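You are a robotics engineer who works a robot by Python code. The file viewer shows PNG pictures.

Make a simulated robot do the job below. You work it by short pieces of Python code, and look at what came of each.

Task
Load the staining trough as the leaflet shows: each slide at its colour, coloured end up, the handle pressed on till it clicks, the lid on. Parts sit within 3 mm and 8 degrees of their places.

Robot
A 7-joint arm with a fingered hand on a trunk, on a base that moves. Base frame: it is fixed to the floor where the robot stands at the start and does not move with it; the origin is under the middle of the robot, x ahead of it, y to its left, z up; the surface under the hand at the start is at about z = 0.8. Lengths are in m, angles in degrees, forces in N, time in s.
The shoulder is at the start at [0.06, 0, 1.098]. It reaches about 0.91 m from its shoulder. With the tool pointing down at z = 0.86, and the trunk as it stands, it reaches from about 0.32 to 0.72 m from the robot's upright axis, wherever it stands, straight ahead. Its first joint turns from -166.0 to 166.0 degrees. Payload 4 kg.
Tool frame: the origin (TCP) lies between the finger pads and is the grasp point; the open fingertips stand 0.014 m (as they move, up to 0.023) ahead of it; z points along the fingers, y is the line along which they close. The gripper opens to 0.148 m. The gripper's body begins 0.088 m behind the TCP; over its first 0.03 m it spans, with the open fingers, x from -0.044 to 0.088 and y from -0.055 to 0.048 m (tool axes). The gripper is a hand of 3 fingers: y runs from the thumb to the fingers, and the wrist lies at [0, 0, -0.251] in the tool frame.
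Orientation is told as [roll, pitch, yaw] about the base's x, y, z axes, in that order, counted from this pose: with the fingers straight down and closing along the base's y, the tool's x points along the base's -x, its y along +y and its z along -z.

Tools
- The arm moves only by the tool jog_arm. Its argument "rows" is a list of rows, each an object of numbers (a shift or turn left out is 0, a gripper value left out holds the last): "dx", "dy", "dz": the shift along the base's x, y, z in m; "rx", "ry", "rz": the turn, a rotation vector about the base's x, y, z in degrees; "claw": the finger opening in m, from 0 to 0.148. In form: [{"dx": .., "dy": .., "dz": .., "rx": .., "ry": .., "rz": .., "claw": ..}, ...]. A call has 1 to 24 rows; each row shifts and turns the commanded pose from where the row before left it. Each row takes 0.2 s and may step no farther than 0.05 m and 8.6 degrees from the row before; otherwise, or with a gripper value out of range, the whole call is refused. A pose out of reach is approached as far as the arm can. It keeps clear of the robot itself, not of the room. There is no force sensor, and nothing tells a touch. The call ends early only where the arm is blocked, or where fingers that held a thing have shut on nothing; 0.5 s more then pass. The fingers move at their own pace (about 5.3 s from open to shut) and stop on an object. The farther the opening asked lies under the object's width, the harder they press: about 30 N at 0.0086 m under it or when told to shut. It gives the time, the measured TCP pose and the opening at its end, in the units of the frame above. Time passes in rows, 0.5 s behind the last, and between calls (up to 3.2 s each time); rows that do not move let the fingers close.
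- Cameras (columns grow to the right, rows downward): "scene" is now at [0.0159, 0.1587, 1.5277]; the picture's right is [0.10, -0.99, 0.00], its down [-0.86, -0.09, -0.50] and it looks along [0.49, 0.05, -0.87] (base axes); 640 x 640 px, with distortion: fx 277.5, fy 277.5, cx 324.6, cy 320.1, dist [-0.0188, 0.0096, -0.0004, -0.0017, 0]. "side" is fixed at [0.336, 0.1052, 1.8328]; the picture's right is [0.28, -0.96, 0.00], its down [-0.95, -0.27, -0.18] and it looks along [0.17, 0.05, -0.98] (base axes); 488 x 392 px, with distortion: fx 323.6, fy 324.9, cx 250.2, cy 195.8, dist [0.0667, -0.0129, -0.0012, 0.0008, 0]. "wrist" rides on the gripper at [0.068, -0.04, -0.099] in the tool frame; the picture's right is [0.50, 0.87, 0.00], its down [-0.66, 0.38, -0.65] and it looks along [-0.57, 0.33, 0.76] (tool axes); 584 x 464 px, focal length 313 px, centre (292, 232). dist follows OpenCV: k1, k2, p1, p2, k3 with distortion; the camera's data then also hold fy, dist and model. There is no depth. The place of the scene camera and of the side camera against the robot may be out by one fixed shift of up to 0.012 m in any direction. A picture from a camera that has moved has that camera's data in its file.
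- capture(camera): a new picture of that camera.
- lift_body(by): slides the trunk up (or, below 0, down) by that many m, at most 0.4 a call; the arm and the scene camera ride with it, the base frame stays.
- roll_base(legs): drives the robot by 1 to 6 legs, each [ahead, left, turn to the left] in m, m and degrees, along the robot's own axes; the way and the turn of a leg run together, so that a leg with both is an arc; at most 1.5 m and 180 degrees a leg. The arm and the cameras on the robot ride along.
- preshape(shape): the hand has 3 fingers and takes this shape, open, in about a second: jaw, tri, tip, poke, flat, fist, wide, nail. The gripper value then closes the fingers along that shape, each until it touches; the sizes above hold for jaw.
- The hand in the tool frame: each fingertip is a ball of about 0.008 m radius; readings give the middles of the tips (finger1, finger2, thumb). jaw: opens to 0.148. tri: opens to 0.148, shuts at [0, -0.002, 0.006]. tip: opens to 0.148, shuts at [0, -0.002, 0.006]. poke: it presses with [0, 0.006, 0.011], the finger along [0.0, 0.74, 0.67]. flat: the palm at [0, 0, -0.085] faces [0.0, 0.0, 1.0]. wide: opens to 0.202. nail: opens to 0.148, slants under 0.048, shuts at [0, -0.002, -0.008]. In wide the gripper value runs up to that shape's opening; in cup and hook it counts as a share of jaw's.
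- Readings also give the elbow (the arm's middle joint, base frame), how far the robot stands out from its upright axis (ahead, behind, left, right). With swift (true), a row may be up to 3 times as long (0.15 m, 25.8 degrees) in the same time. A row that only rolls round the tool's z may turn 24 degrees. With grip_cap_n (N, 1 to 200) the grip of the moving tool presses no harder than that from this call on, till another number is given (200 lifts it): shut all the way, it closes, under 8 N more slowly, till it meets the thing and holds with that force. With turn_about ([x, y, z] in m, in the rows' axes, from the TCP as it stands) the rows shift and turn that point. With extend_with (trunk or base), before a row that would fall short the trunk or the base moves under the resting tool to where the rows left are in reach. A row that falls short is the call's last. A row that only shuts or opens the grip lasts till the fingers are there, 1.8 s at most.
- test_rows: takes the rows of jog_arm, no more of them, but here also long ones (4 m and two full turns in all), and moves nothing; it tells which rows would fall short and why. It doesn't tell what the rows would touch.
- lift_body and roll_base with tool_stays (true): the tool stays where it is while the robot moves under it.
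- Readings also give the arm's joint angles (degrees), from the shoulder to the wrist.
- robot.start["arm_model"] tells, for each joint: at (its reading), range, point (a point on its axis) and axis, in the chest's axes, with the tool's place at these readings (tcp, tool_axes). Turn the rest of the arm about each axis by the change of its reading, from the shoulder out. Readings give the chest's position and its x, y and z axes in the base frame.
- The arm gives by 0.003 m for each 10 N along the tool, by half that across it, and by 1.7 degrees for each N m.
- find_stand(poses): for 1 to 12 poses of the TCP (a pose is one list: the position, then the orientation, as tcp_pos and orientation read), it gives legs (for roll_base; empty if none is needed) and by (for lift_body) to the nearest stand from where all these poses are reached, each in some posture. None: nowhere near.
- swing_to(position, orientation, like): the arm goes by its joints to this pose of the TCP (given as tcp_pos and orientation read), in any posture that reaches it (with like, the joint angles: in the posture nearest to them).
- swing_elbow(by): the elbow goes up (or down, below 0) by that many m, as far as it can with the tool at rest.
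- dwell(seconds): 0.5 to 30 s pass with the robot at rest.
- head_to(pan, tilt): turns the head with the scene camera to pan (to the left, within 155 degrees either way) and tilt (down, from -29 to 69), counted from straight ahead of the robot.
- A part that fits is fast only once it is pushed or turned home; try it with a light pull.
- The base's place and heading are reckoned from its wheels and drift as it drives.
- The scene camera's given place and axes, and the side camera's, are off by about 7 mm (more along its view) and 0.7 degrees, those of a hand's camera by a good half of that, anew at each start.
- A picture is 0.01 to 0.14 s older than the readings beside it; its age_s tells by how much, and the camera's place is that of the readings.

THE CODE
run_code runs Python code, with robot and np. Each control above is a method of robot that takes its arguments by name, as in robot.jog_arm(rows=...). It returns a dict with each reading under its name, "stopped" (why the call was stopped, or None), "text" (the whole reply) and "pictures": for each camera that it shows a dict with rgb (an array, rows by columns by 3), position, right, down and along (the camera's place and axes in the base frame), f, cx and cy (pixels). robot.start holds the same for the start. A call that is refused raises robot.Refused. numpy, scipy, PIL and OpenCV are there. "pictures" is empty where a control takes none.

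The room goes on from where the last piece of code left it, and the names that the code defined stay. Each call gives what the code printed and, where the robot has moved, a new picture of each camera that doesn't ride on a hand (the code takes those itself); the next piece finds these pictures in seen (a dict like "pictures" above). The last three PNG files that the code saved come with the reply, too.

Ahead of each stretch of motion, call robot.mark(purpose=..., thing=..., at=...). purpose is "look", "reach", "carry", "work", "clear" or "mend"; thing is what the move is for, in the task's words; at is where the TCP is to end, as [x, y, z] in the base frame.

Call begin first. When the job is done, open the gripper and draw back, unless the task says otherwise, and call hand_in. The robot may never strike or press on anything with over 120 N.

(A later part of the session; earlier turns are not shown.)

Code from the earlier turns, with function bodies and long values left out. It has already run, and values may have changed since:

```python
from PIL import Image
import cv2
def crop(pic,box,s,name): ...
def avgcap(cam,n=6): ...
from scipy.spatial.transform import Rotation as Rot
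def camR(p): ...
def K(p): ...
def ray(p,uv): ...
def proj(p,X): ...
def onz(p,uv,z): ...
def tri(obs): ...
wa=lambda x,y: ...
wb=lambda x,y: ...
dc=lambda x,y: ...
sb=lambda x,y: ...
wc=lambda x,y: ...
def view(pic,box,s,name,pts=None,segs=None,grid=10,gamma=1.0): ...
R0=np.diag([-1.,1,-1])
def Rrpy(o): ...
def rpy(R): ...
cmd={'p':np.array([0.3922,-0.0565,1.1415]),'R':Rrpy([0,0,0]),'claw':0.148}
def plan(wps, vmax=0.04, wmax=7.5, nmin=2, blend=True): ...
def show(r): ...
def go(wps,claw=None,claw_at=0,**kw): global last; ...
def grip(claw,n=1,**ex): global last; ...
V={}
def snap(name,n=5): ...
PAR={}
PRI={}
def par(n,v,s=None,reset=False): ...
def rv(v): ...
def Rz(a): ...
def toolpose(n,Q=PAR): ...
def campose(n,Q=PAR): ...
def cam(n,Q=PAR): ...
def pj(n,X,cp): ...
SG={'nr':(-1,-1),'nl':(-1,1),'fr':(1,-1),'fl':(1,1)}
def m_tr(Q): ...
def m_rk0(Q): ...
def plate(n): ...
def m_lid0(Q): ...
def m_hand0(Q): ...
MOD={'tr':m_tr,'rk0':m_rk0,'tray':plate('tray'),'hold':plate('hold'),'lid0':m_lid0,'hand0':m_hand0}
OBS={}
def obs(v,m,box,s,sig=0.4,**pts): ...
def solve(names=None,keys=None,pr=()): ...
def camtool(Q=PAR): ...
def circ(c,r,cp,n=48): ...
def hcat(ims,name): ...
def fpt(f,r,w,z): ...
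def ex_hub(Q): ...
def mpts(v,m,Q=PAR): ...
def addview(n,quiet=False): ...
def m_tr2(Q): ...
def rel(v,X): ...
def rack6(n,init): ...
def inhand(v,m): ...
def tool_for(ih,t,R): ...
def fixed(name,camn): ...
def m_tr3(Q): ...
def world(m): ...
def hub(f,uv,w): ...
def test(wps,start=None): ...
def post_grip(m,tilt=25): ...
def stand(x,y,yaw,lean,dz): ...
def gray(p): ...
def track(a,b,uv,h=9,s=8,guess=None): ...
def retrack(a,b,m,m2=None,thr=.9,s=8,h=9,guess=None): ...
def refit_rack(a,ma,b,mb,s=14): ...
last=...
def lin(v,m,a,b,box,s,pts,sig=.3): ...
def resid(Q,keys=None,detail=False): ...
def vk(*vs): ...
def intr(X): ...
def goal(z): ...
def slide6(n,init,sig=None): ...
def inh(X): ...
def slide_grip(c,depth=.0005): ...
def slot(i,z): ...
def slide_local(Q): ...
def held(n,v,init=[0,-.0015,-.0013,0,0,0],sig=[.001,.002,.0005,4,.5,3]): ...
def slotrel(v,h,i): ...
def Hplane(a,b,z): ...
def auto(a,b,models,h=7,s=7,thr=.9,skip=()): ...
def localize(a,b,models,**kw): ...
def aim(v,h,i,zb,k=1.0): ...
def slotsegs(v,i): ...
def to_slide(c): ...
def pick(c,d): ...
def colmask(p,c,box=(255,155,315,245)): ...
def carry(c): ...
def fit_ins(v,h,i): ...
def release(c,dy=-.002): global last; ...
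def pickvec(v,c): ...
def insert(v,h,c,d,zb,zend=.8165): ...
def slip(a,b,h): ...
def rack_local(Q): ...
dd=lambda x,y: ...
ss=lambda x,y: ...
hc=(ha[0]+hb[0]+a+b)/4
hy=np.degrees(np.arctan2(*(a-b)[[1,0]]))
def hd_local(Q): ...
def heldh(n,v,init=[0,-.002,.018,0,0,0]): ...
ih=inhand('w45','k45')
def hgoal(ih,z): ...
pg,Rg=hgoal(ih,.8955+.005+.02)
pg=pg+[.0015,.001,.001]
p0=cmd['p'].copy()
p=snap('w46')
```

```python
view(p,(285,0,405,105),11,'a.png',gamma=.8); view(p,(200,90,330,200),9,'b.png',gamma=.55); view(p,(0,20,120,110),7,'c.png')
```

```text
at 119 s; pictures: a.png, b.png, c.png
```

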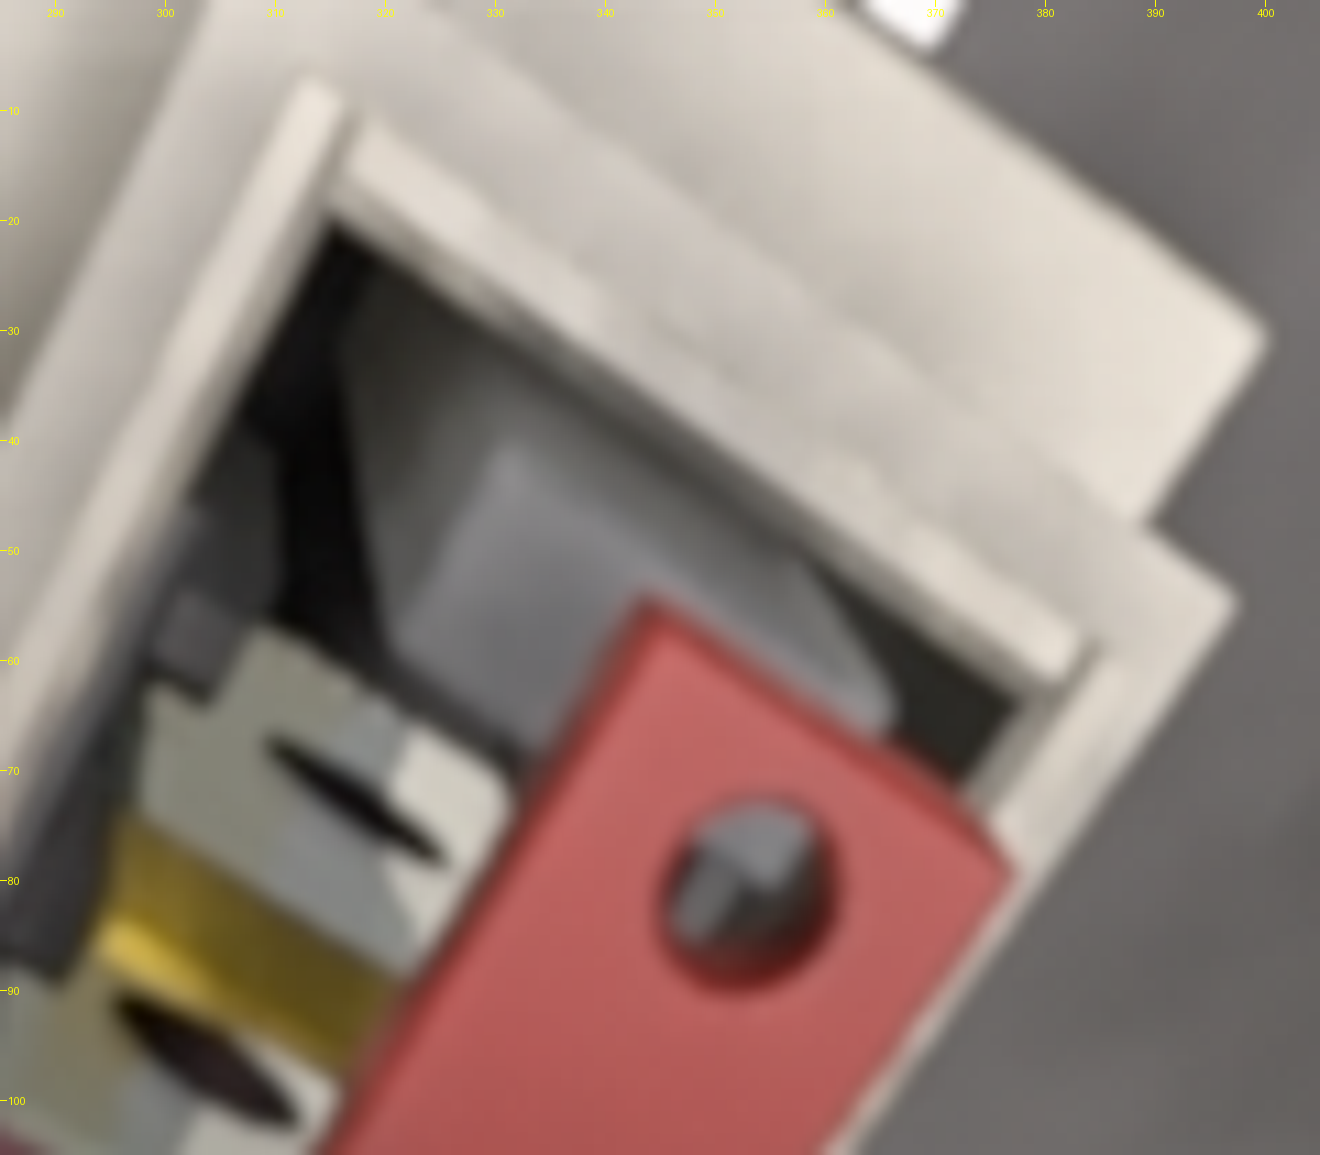

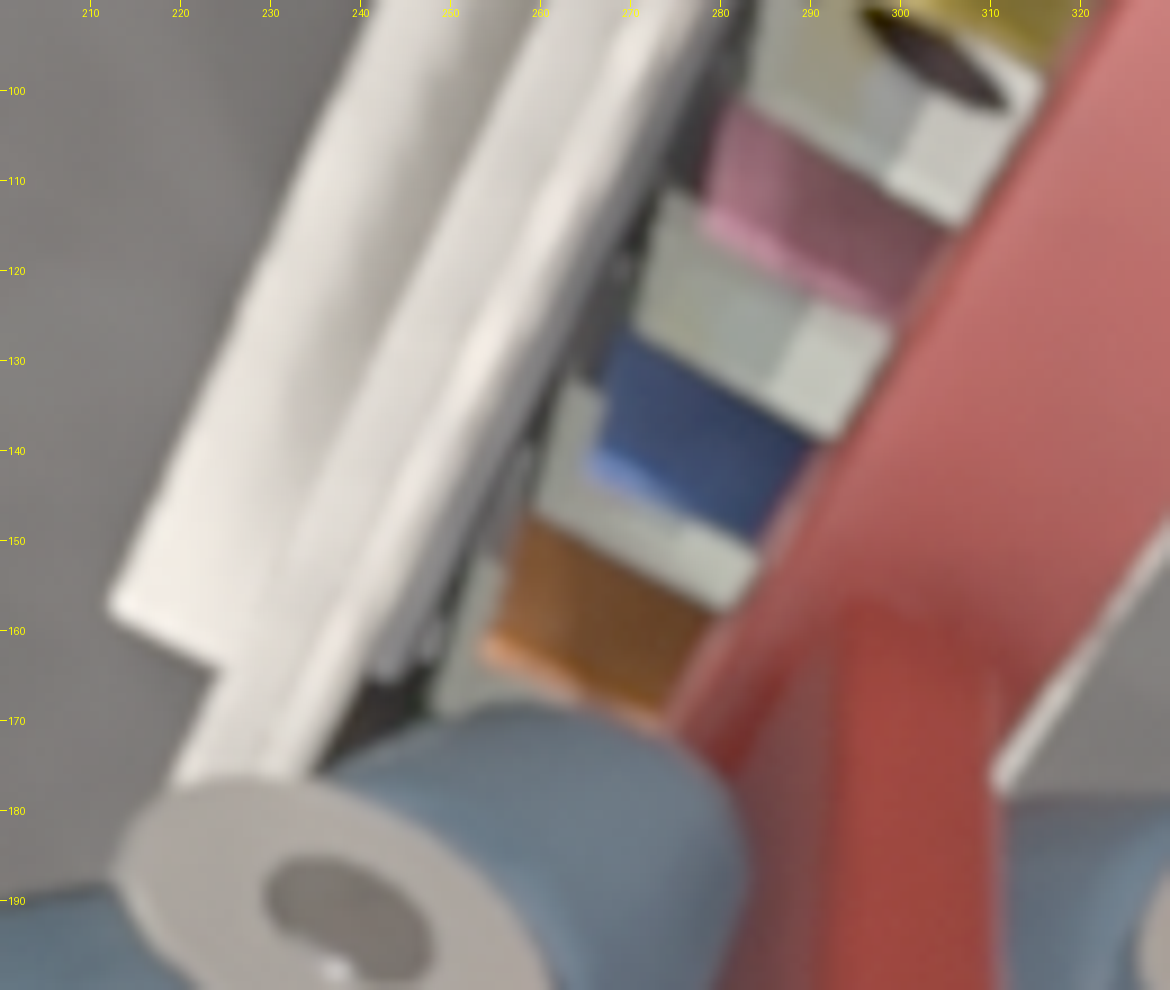

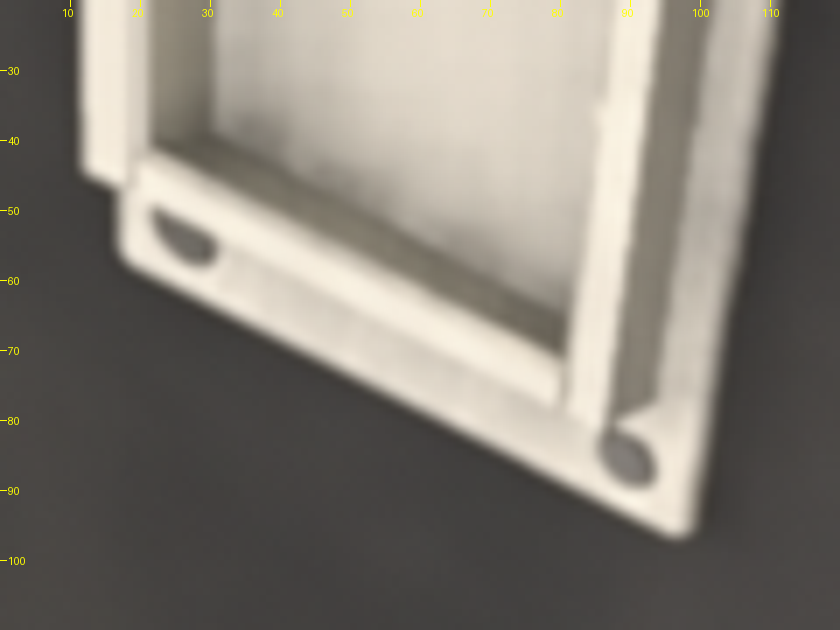

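```python
B=(285,0)
obs('w46','rk',B,11,.35,ponl=(506,438,.5),pinl_=(386,648),pofl=(903,710),pifl=(780,890,.6))
obs('w46','rk',(200,90),9,.5,winr=(392,686)); lin('w46','rk','winr','winl',(200,90),9,[(430,600),(550,350),(660,132)],.5)
obs('w46','tr',B,11,.4,bfl=(1274,335),lfl=(1242,600),onl=(310,66),inl=(332,215,1.5),ifl=(1018,708,.8)); obs('w46','tr',(200,90),9,.4,bnr=(102,611))
lin('w46','tr','lnr','lnl',(200,90),9,[(173,780),(213,682)],.4); lin('w46','tr','inr','inl',(200,90),9,[(322,760),(357,690)],.5); lin('w46','tr','inr','inl',B,11,[(300,283),(210,452)],.5)
obs('w46','tray',(0,20),7,.5,sfr=(627,459))
heldh('k46','w46',init=list(PAR['k45'])); retrack('w45','w46','k45','k46',s=3,h=6); print({k:(np.array(u[:2])-OBS[('w45','k45')][k][:2]).round(1) for k,u in OBS[('w46','k46')].items()})
OBS[('w46','k46')]=OBS[('w45','k45')]
print('before',PAR['rk'])
def hrel(v,k):
    Wh=world(k); Wr=world('rk'); Rr=Rz(PAR['rk'][5])
    print('near hole-pinbase',(Rr.T@(Wh['hn']-Wr['PBl'])*1e3).round(1),'far',(Rr.T@(Wh['hf']-Wr['PBr'])*1e3).round(1),'rot',Rot.from_matrix(MOD[k](PAR)[2]@Rz(PAR['rk'][5]-90).T).as_rotvec(degrees=True).round(2),'tool-cmd',((toolpose(v)[0]-cmd['p'])*1e3).round(1))
PRI['rk']=(PAR['rk'].copy()*[1,1,0,0,0,1]+[0,0,.8888,0,0,0],np.array([.0008,.0008,.0003,.05,.05,.5])); PRI['w46']=(np.zeros(6),np.array([.001]*3+[.12]*3))
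solve(names=['w46','rk'],keys=vk('w46'),pr='all'); _=resid(PAR,vk('w46'),True); hrel('w46','k46'); print(intr(PAR['rk'][:3]))
view(p,(285,0,405,105),11,'a.png',gamma=.8,pts=[u for k,u in mpts('w46','rk').items() if k[0] in 'pP']+[u for k,u in mpts('w46','tr').items() if k[0] in 'bsoil' and k[:2]!='lw'])
```

```text
{'hf': array([0., 0.]), 'bfr': array([0.4, 0. ]), 'bfl': array([-0.2, -0.2]), 'tnr': array([-0.4,  0.2]), 'tfl': array([ 1. , -0.8]), 'tfr': array([-0.2, -0.4]), 'unr': array([ 0.8, -1.2])}
before [ 0.5517  0.0016  0.8888  0.0071 -0.0189  2.9184]
w46 [-0.0006 -0.0013 -0.0005  0.1337 -0.0726  0.0554] +- [0.0002 0.0002 0.0004 0.1073 0.0951 0.0633]
rk [ 0.5525  0.0005  0.8891 -0.0042  0.0024  3.7541] +- [0.0002 0.0002 0.0003 0.0498 0.0498 0.1737]
cost 25.9 69
w46 rk rms 0.52 mean [-0.11 -0.12] worst winr [-0.26 -0.98]
w46 tr rms 0.52 mean [ 0.27 -0.15] worst ifl [ 0.57 -0.98]
w46 tray rms 0.27 mean [-0.24  0.29] worst sfr [-0.24  0.29]
w46 k46 rms 0.34 mean [0.04 0.04] worst tfr [0.94 0.94]
w46 rk winr winl -0.23 0.27
w46 tr lnr lnl -0.08 0.34
w46 tr inr inl 0.43 0.05
w46 tr inr inl 0.31 0.12
near hole-pinbase [ 0.1  0.2 31.5] far [-0.9  0.2 30.9] rot [ 0.35  0.06 -0.59] tool-cmd [-1.2 -2.1 -1.2]
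[-0.0004 -0.0001  0.8891]
at 119 s; pictures: a.png
```

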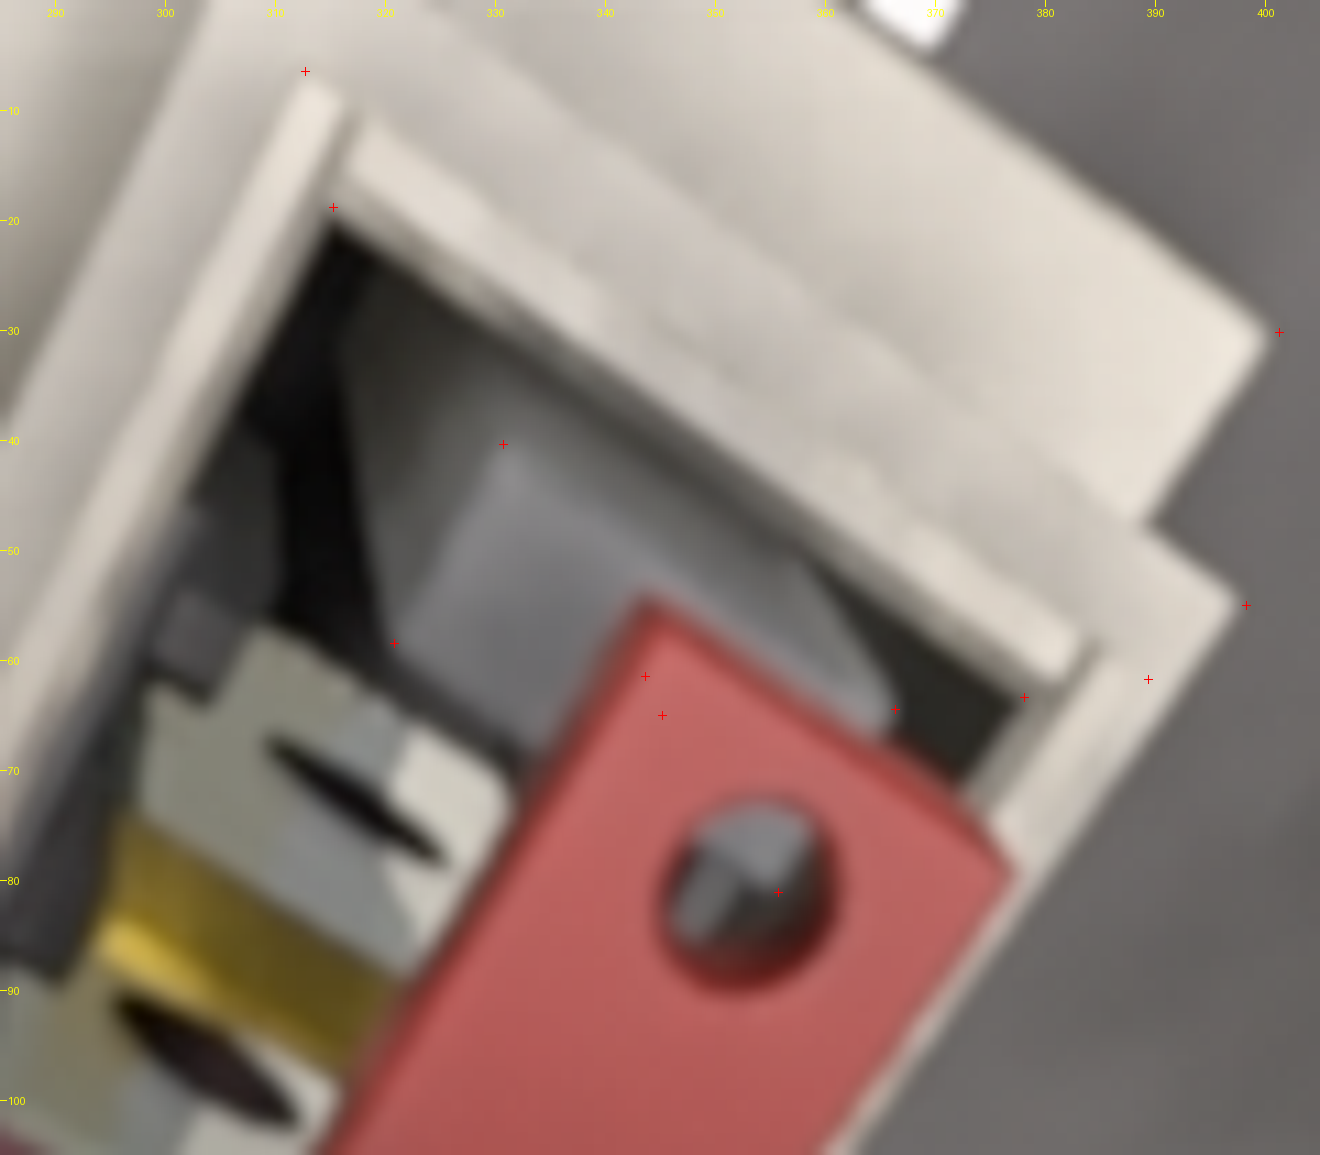

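```python
r=go([(cmd['p']+[.0004,-.0008,-.0175],rv([-.3,0,.5])@cmd['R'],.009)])
p=snap('w47'); addview('w47'); localize('w46','w47',['tr','tray'],skip=['inl']); heldh('k47','w47',init=list(PAR['k45'])); hrel('w47','k47')
view(p,(290,0,420,110),10,'a.png',gamma=.8,pts=[u for k,u in mpts('w47','rk').items() if k[0] in 'pP']+[u for k,u in mpts('w47','tr').items() if k[0] in 'bsoil' and k[:2]!='lw'])
view(p,(185,110,335,285),7,'b.png',gamma=.6,pts=[u for k,u in mpts('w47','rk').items() if k[0] in 'pP' or k=='winr']+[mpts('w47','tr')['bnr']])
```

```text
stopped None t 120.3 tcp [0.5547, 0.0004, 0.9189] [-2.4, -0.3, -86.8] cmd [0.5567 0.0011 0.9209] [ -2.36  -0.34 -86.96] open 0.0093 tips [[0.0056, 0.0067, 0.0039], [-0.0053, 0.0073, 0.0023], [0.0, -0.0107, 0.0048]] q [-32.5, 46.7, -48.3, 92.3, 37.4, 61.2, -30.1] chest [-0.0001, 0.0006, 1.0968]
w47 cam in cmd tool [ 0.0678 -0.042  -0.0962] first-last 2.44
w47 cam-cmd [-2.4 -0.6 -3. ] read-cmd [-2.  -0.7 -2. ] [ -2.38  -0.33 -86.85]
cost 4.1 18
cost 4.9 18
w47 [-0.001  -0.0015 -0.0002  0.0569 -0.0336  0.0386] [['bfl', 'lfl', 'onl', 'ifl', 'bnr'], ['sfr']]
w47 tr rms 0.49 mean [ 0.07 -0.22] worst ifl [ 0.19 -1.3 ]
w47 tray rms 0.11 mean [-0.16  0.03] worst sfr [-0.16  0.03]
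near hole-pinbase [-0.9 -0.5 13.3] far [-1.2 -0.5 13.7] rot [-0.23 -0.01 -0.18] tool-cmd [-2.1 -1.8 -1.4]
at 120 s; pictures: scene, side, a.png, b.png
```

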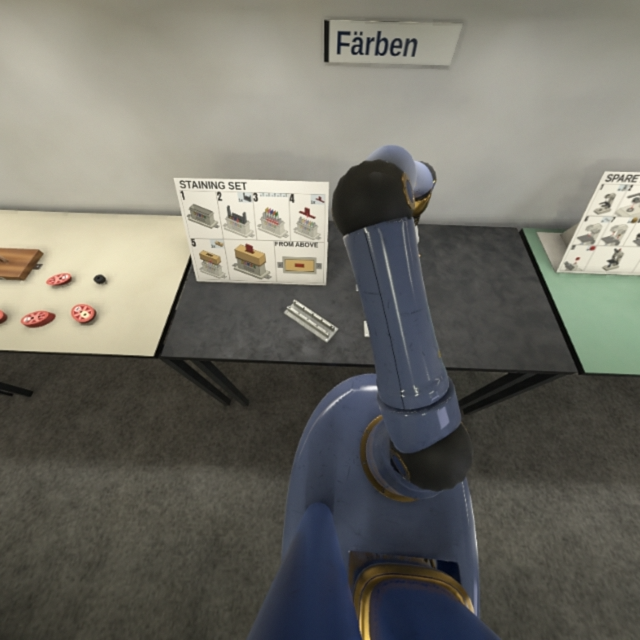

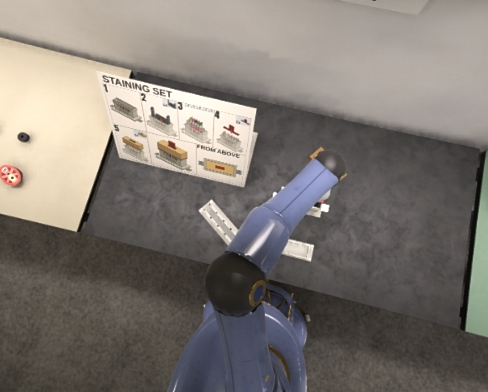

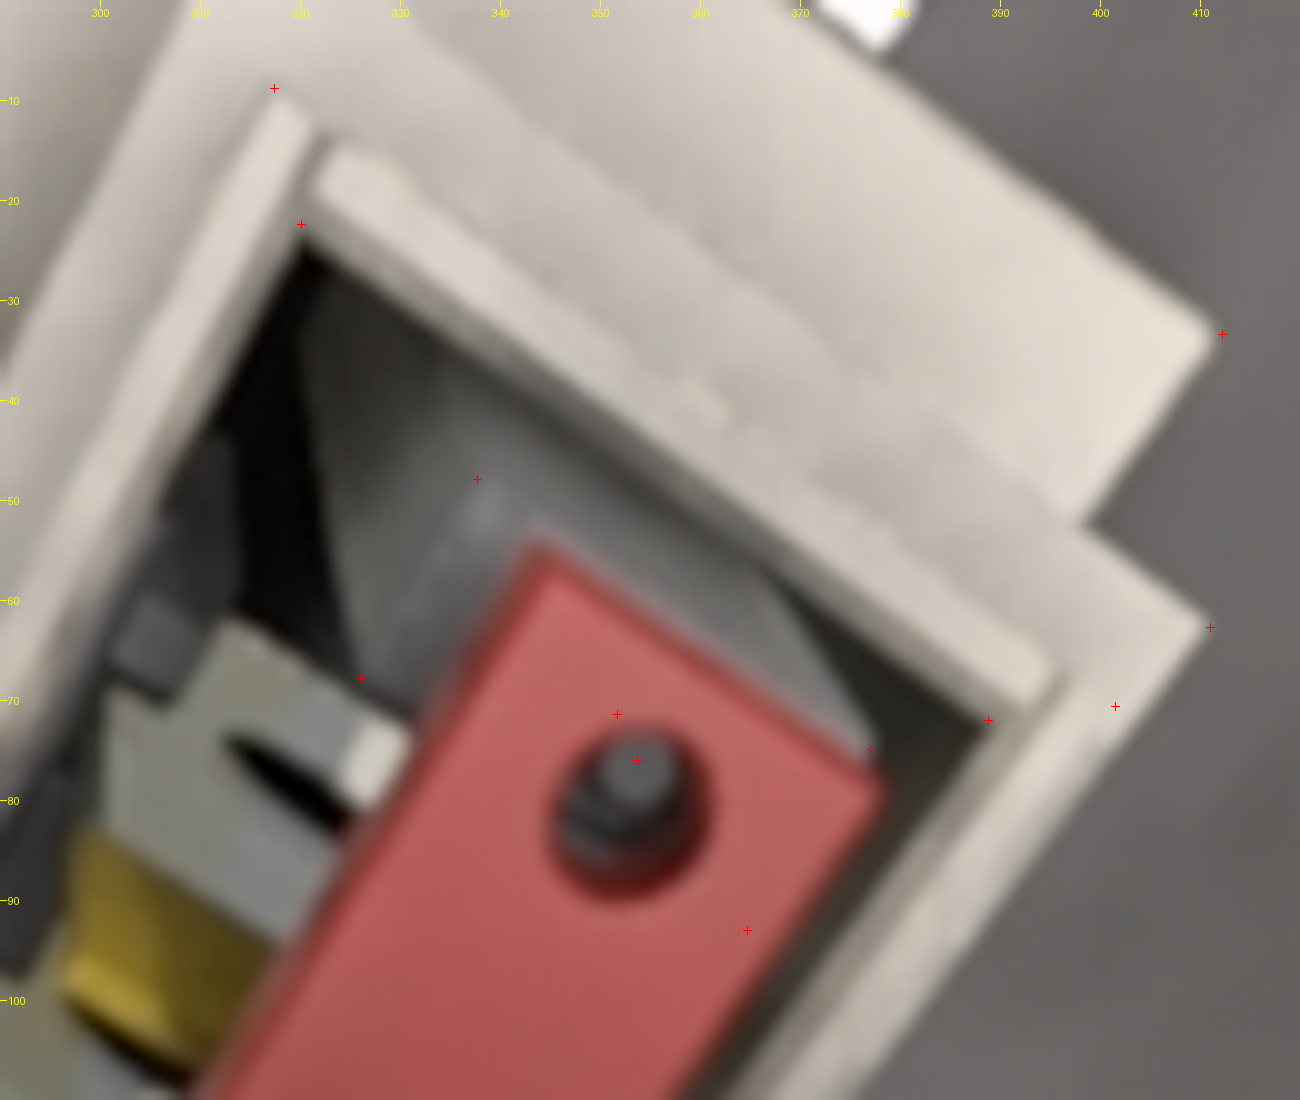

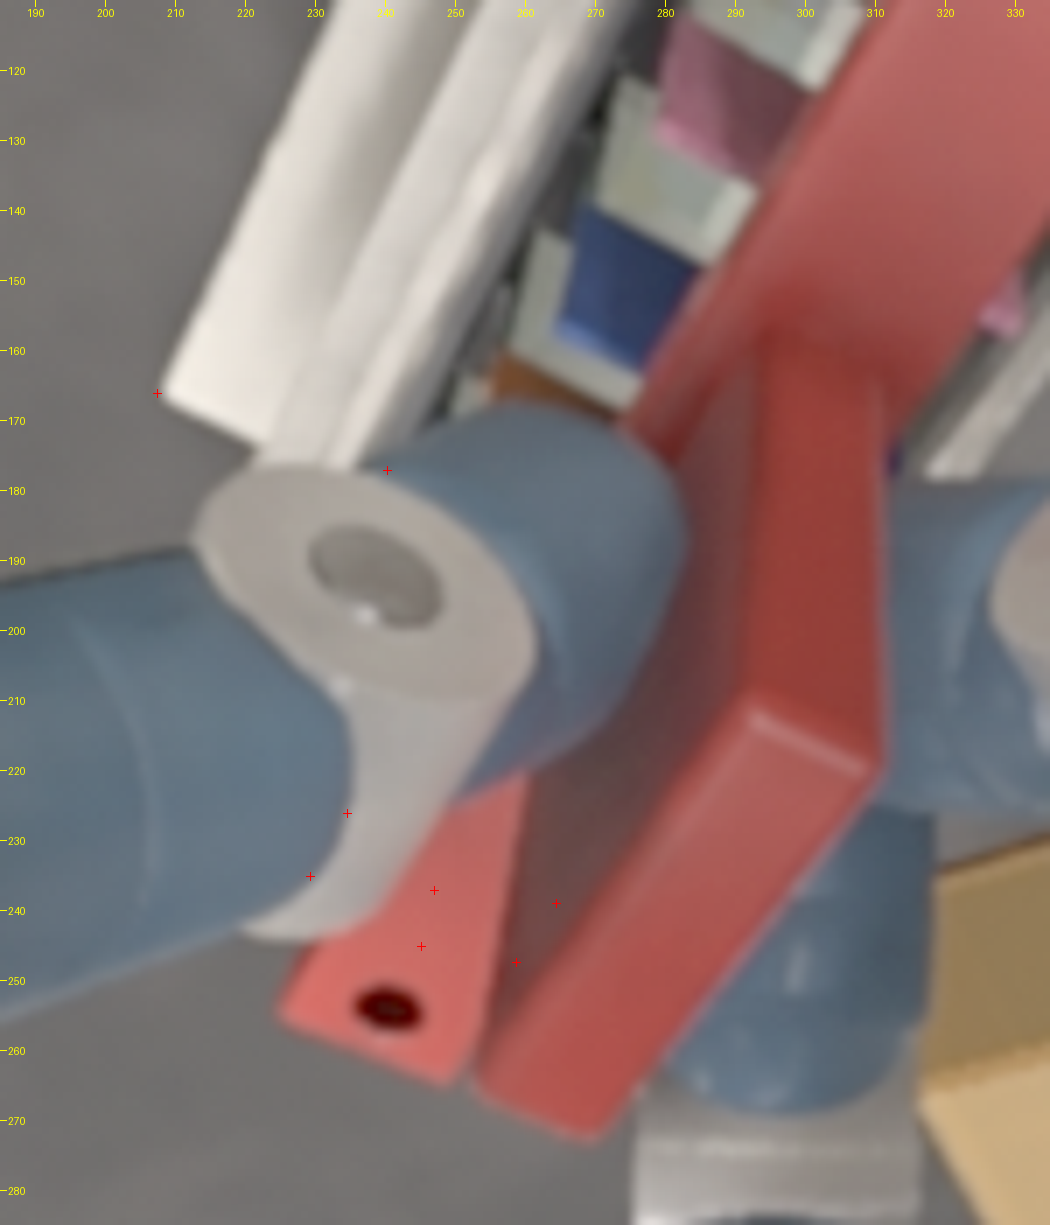

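```python
robot.mark(purpose='work',thing='handle',at=list(map(float,cmd['p']+[.0008,.0004,-.012])))
p0=cmd['p']+[.0008,.0004,0]
r=go([(p0+[0,0,-.0008],None,.0015),(p0+[0,0,-.008],None,.003)])
def hcheck(v,k,prev):
    p=snap(v); addview(v); localize(prev,v,['tr','tray'],skip=['inl']); heldh(k,v,init=list(PAR['k45']))
    def ch(n): f=V[n]['fl'].astype(np.float32); return (f[...,0]-f[...,1]).astype(np.float32)
    A,Bm=ch('w46'),ch(v); hh,s=7,10; o={}
    for kk,u in OBS[('w45','k45')].items():
        if kk in('unr','unl'): continue
        h2=12 if kk=='hn' else hh
        c=(float(u[0]-.5),float(u[1]-.5)); Tm=cv2.getRectSubPix(A,(2*h2+1,)*2,c); S=cv2.getRectSubPix(Bm,(2*(h2+s)+1,)*2,c)
        m=cv2.matchTemplate(cv2.resize(S,None,fx=5,fy=5,interpolation=cv2.INTER_CUBIC),cv2.resize(Tm,None,fx=5,fy=5,interpolation=cv2.INTER_CUBIC),cv2.TM_CCOEFF_NORMED)
        j,i=np.unravel_index(m.argmax(),m.shape)
        if m.max()>.88: o[kk]=(u[0]+i/5-s,u[1]+j/5-s,.5)
    OBS[(v,k)]=o; solve(names=[k],keys=[(v,k)]); print(list(o),'in hand change',((PAR[k]-PAR['k45'])*[1e3,1e3,1e3,1,1,1]).round(1)); hrel(v,k)
    hcat([view(p,(300,20,400,120),8,'a.png',gamma=.8),view(p,(210,190,290,290),8,'a.png',gamma=.7,pts=[mpts(v,'rk')[q] for q in ['PINr','ponr','pofr']])],'a.png')
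hcheck('w48','k48','w47')
```

```text
stopped None t 121.7 tcp [0.5555, 0.0003, 0.9124] [-2.4, -0.3, -86.7] cmd [0.5575 0.0015 0.9129] [ -2.36  -0.34 -86.96] open 0.0094 tips [[0.0046, 0.0068, 0.0045], [-0.0053, 0.0073, 0.0023], [0.0, -0.0107, 0.0048]] q [-32.1, 47.4, -47.7, 92.0, 37.8, 60.6, -30.1] chest [-0.0003, 0.0005, 1.0968]
w48 cam in cmd tool [ 0.0664 -0.0417 -0.0976] first-last 8.57
w48 cam-cmd [-1.8 -2.  -1.5] read-cmd [-2.  -1.2 -0.5] [ -2.39  -0.34 -86.76]
cost 6.0 18
cost 5.5 18
w48 [ 0.0001 -0.0007  0.0004  0.0789 -0.0683  0.0617] [['bfl', 'lfl', 'onl', 'ifl', 'bnr'], ['sfr']]
w48 tr rms 0.6 mean [ 0.1  -0.27] worst ifl [ 0.29 -1.58]
w48 tray rms 0.09 mean [-0.11  0.06] worst sfr [-0.11  0.06]
cost 7.3 26
['hn', 'hf', 'bnr', 'bnl', 'bfr', 'bfl', 'tnr', 'tnl', 'tfl', 'tfr'] in hand change [ 0.   0.  -0.1  0.1  0.3 -0.2]
near hole-pinbase [1.3 0.1 6.9] far [0.8 0.2 6.8] rot [ 0.07 -0.14 -0.25] tool-cmd [-0.9 -1.5 -0.1]
at 122 s; pictures: scene, side, a.png
```

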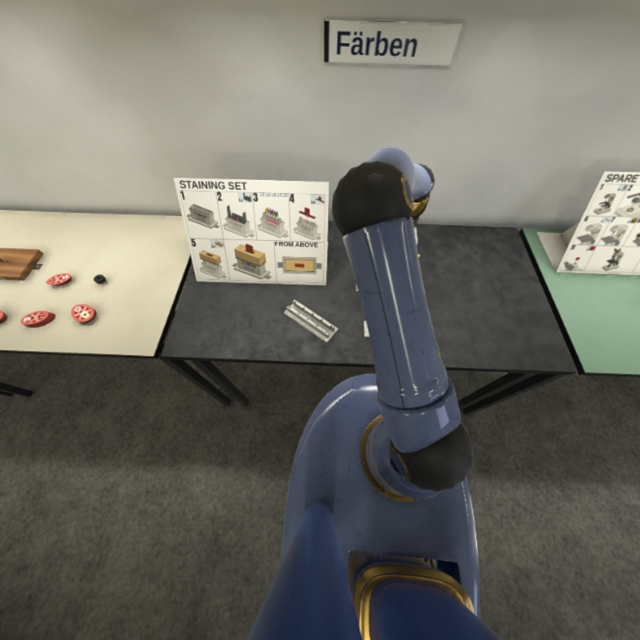

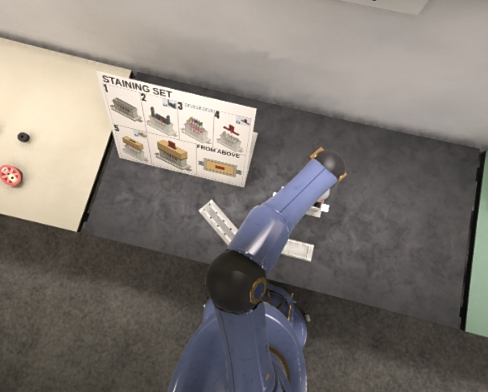

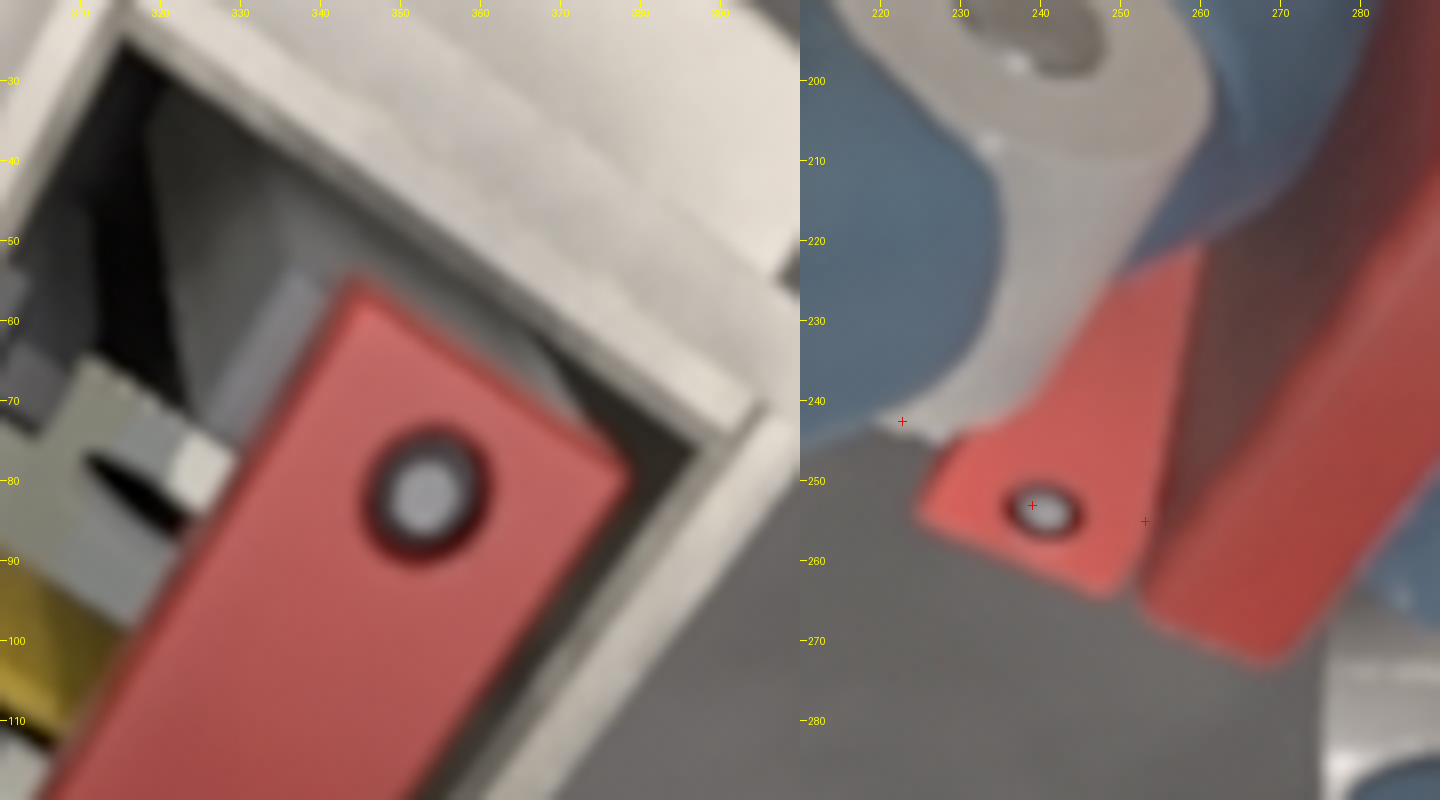

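```python
r=go([(cmd['p']+[-.0004,0,-.0075],None,.002)])
hcheck('w49','k49','w48')
```

```text
stopped None t 122.9 tcp [0.5562, 0.0009, 0.911] [-2.2, -0.3, -86.6] cmd [0.5571 0.0015 0.9054] [ -2.36  -0.34 -86.96] open 0.0103 tips [[0.0046, 0.0068, 0.0045], [-0.0053, 0.0073, 0.0023], [0.0, -0.0107, 0.0048]] q [-31.8, 47.6, -47.4, 92.0, 38.0, 60.3, -30.3] chest [-0.0007, 0.0009, 1.0974]
w49 cam in cmd tool [ 0.0659 -0.0421 -0.1047] first-last 1.93
w49 cam-cmd [-1.8 -2.   5.4] read-cmd [-0.9 -0.6  5.6] [ -2.28  -0.26 -86.74]
cost 10.6 18
cost 10.4 18
w49 [ 0.0004 -0.001   0.0034  0.0699 -0.0716  0.068 ] [['bfl', 'lfl', 'onl', 'ifl', 'bnr'], ['sfr']]
w49 tr rms 0.62 mean [ 0.12 -0.25] worst ifl [ 0.27 -1.58]
w49 tray rms 0.18 mean [-0.21  0.14] worst sfr [-0.21  0.14]
cost 10.4 26
['hn', 'hf', 'bnr', 'bnl', 'bfr', 'bfl', 'tnr', 'tnl', 'tfl', 'tfr'] in hand change [ 0.2 -0.1 -1.1 -0.   0.3 -0.2]
near hole-pinbase [1.5 0.1 6.7] far [1.  0.1 6.4] rot [ 0.18 -0.08 -0.27] tool-cmd [-0.3 -1.7  6.1]
at 123 s; pictures: scene, side, a.png
```

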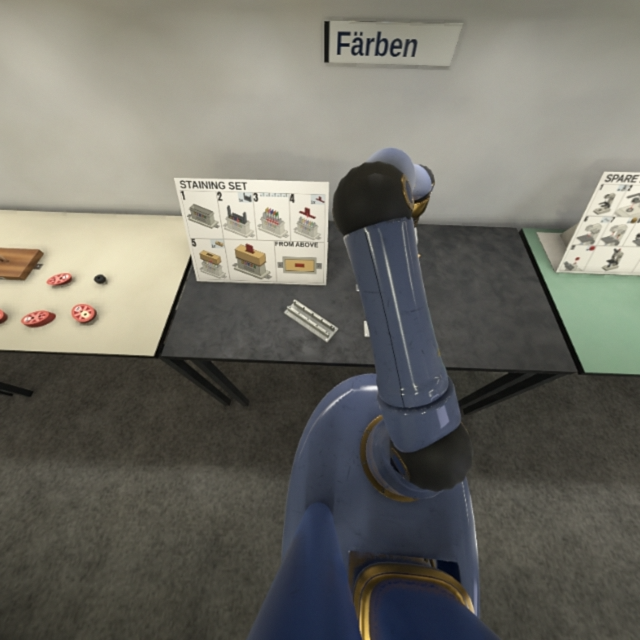

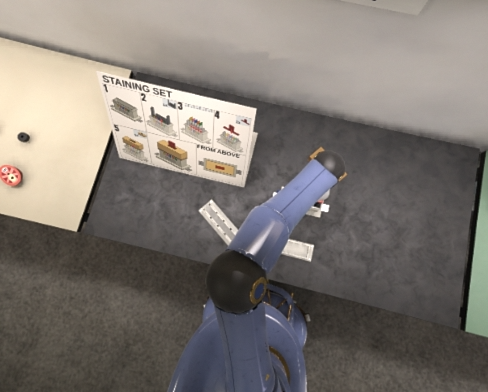

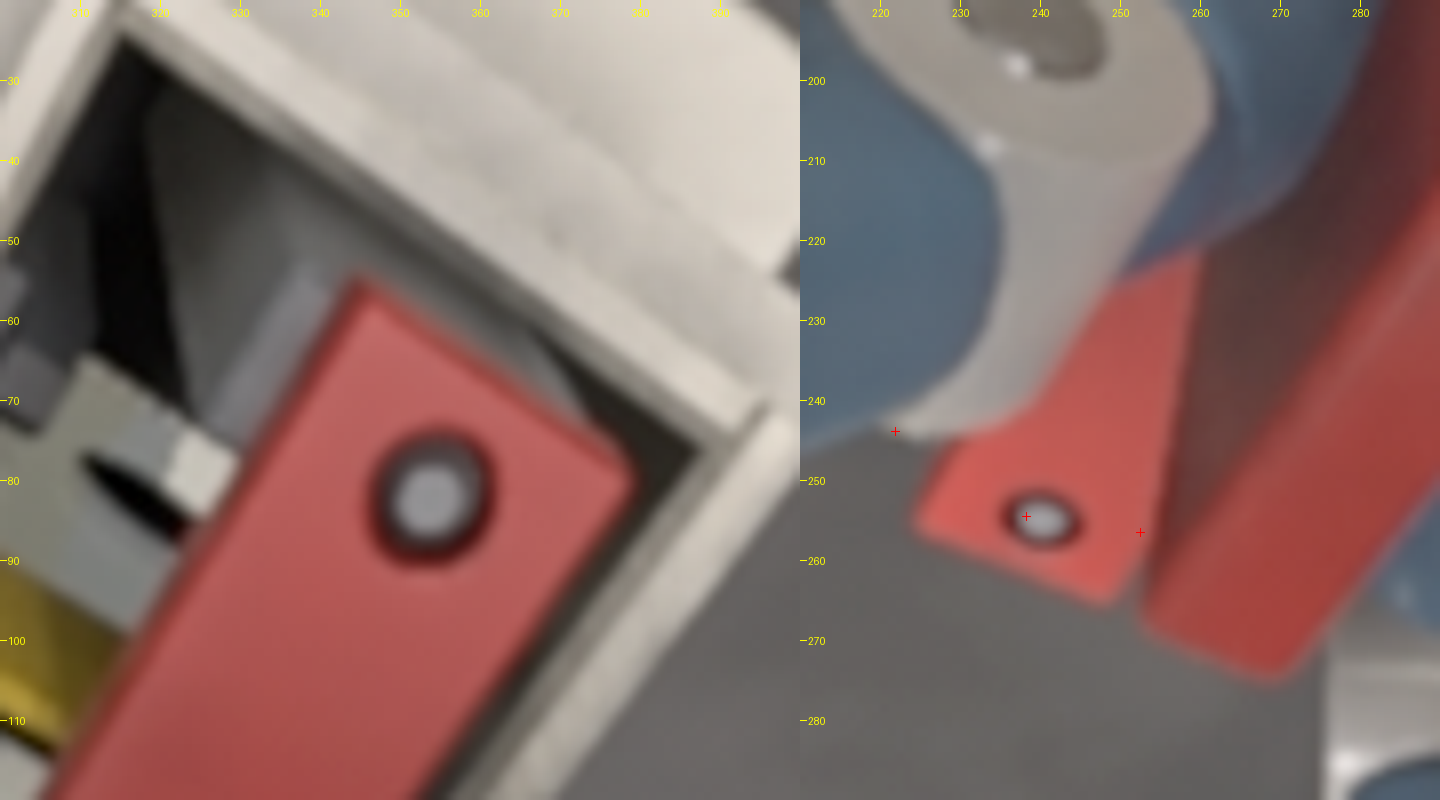

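```python
d,t,R=MOD['k45'](PAR); L,W=PAR['hd_d'][:2]; cp=campose('w45'); f=V['w45']['fl'].astype(np.float32)
zs=np.arange(3,-11,-1)*1e-3
for name,line in [('side',[[x,-W] for x in np.linspace(-.048,-.02,15)]),('hole',[[-.048+.0027*np.cos(a),.0027*np.sin(a)] for a in np.radians(np.linspace(50,75,5))]),('end',[[-L,y] for y in np.linspace(-.004,.004,8)])]:
    print(name)
    for z in zs:
        u=pj('w45',np.array([[a,b,z] for a,b in line])@R.T+t,cp); c=cv2.remap(f,(u[None]-.5).astype(np.float32),None,cv2.INTER_LINEAR)[0].mean(0); print(int(round(z*1e3)),c.round(0),end=' | ')
    print()
view(V['w45'],(320,45,385,110),14,'a.png',gamma=.7)
```

```text
side
3 [133.  49.  45.] | 2 [115.  39.  35.] | 1 [99. 32. 27.] | 0 [86. 28. 25.] | -1 [77. 29. 26.] | -2 [71. 32. 30.] | -3 [66. 36. 34.] | -4 [63. 40. 39.] | -5 [59. 43. 42.] | -6 [56. 45. 45.] | -7 [54. 47. 46.] | -8 [54. 49. 48.] | -9 [55. 51. 50.] | -10 [56. 53. 52.] | 
hole
3 [190.  97.  94.] | 2 [173.  85.  82.] | 1 [136.  57.  54.] | 0 [93. 26. 23.] | -1 [66. 11.  9.] | -2 [56. 11.  9.] | -3 [52. 15. 13.] | -4 [50. 21. 20.] | -5 [48. 29. 28.] | -6 [44. 34. 33.] | -7 [42. 36. 36.] | -8 [42. 38. 38.] | -9 [43. 41. 40.] | -10 [46. 44. 43.] | 
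end
3 [170.  76.  72.] | 2 [153.  65.  61.] | 1 [139.  57.  53.] | 0 [126.  53.  49.] | -1 [117.  53.  50.] | -2 [110.  55.  52.] | -3 [106.  60.  57.] | -4 [103.  66.  64.] | -5 [101.  71.  69.] | -6 [99. 76. 74.] | -7 [97. 79. 77.] | -8 [95. 81. 80.] | -9 [93. 83. 82.] | -10 [92. 84. 83.] |
at 123 s; pictures: a.png
```

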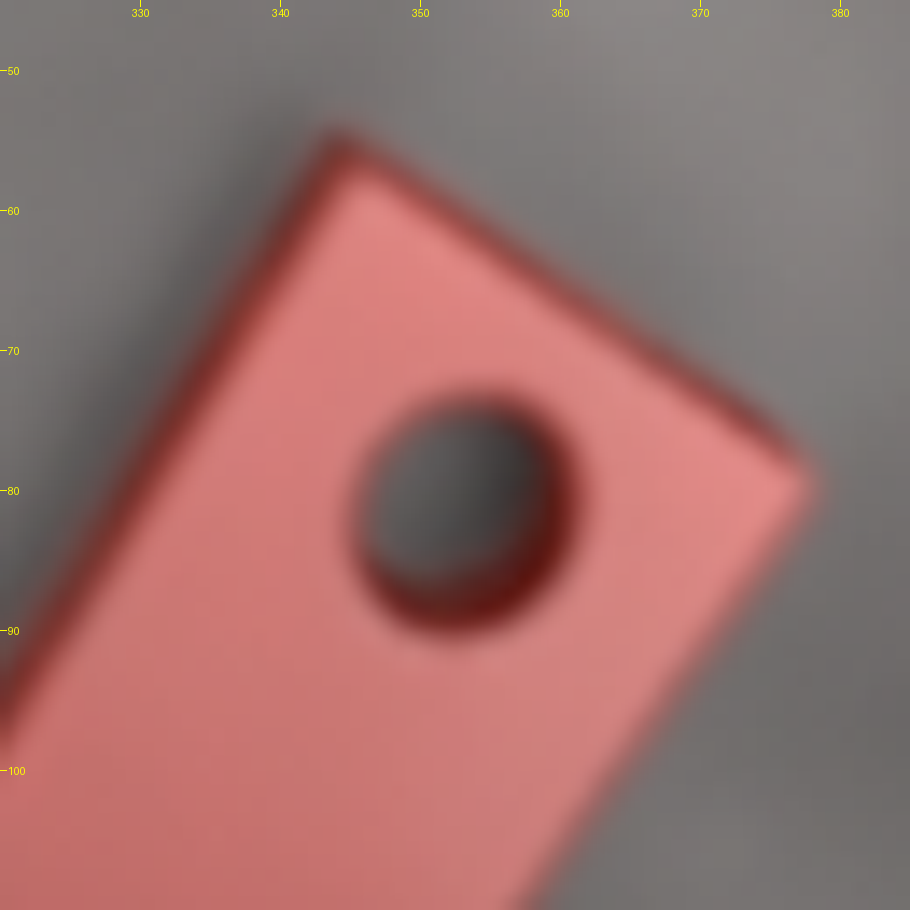

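```python
print(cmd['p'], rpy(cmd['R']))
print({k:v for k,v in last.items() if k not in ('pictures','text')})
print(PAR.keys())
```

```text
[0.5571 0.0015 0.9054] [ -2.3572  -0.3413 -86.9635]
{'stopped': None, 'time_s': 122.9, 'tcp_pos': [0.5562, 0.0009, 0.911], 'orientation': [-2.2, -0.3, -86.6], 'opening': 0.0103, 'shape': 'jaw', 'fingertips': [[0.0046, 0.0068, 0.0045], [-0.0053, 0.0073, 0.0023], [0.0, -0.0107, 0.0048]], 'joint angles': [-31.8, 47.6, -47.4, 92.0, 38.0, 60.3, -30.3], 'elbow': [0.2997, 0.1157, 1.3062], "joints allow a turn about the tool's z of": [220.0, -210.0], 'trunk travel left (down, up)': [-0.533, 0.057], 'robot x, y, heading': [-0.0031, 0.0011, -0.3], 'stands out': [0.62, 0.285, 0.336, 0.261], 'chest position': [-0.0007, 0.0009, 1.0974], 'chest axes': [[1.0, 0.0001, 0.0011], [-0.0001, 1.0, -0.0002], [-0.0011, 0.0002, 1.0]], 'head pan, tilt': [5.8, 60.3]}
dict_keys(['mount', 'S0', 'D0', 'w0', 'w1', 'tr', 'tr_base', 'tr_rim', 'tr_col', 'tr_scr', 'rk_post', 'rk_pin', 'rk_wall', 'rk_teeth', 'rk0', 'tray', 'tray_d', 'hold', 'hold_d', 'lid0', 'lid_d', 'hub', 'w2', 'tr_led', 'w3', 'rk3', 'w4', 'rk_floor', 'rk4', 'w5', 'tr_floor', 'tr_ch', 'rk_col', 'rk5', 'w6', 'rk_h', 'w7', 'rk7', 'w8', 'w9', 'rk9', 'w10', 'rk10', 'w11', 'w12', 'rk12', 'w12b', 'w12c', 'w12d', 'w13', 'rk13', 'w14', 'w15', 'sl_d', 'blue', 'yellow', 'orange', 'green', 'pink', 'w16', 'w17', 'rk', 'w18', 'w19', 'h19', 'w20', 'h20', 'w21', 'h21', 'w22', 'w23', 'w24', 'y23', 'w25', 'w26', 'h26', 'y26', 'w27', 'h27', 'w27a', 'w27b', 'w28', 'w29', 'w30', 'w31', 'h31', 'w32', 'h32', 'w32a', 'w32b', 'w33', 'w34', 'w35', 'w36', 'h36', 'w37', 'h37', 'w37a', 'w37b', 'w38', 'w39', 'w40', 'w41', 'h41', 'w42', 'h42', 'w42a', 'w42b', 'w43', 'w44', 'hd_d', 'hd0', 'w45', 'k45', 'w46', 'k46', 'w47', 'k47',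 'w48', 'k48', 'w49', 'k49'])
at 123 s; pictures: none, as the robot has not moved
```

```python
p=V['w49']
Image.fromarray(p['rgb']).resize((1168,928),Image.BICUBIC).save('b.png')
s=fixed('s49','scene'); d=fixed('d49','side')
print(mpts('s49','tr')['onr'], mpts('d49','tr')['onr'])
hrel('w49','k49')
print(PAR['hd_d'],PAR['rk_pin'],PAR['rk_post'],PAR['rk'],PAR['lid_d'],PAR['lid0'])
u=mpts('s49','tr')['onr']
view(s,(int(u[0])-70,int(u[1])-70,int(u[0])+40,int(u[1])+40),9,'c.png')
view(p,(270,0,430,160),6,'a.png',gamma=.8)
```

```text
scene noise 0.5600862116283196
side noise 0.5838283245886865
[408.2527 281.5585] [320.7336 209.4308]
near hole-pinbase [1.5 0.1 6.7] far [1.  0.1 6.4] rot [ 0.18 -0.08 -0.27] tool-cmd [-0.3 -1.7  6.1]
[0.053  0.0072 0.0143 0.0035 0.0375] [0.0065] [0.0089 0.0443 0.0517] [ 0.5525  0.0005  0.8891 -0.0042  0.0024  3.7541] [0.0251 0.06   0.8393 0.8008] [  0.6845  -0.0489 -32.6801]
at 123 s; pictures: b.png, c.png, a.png
```

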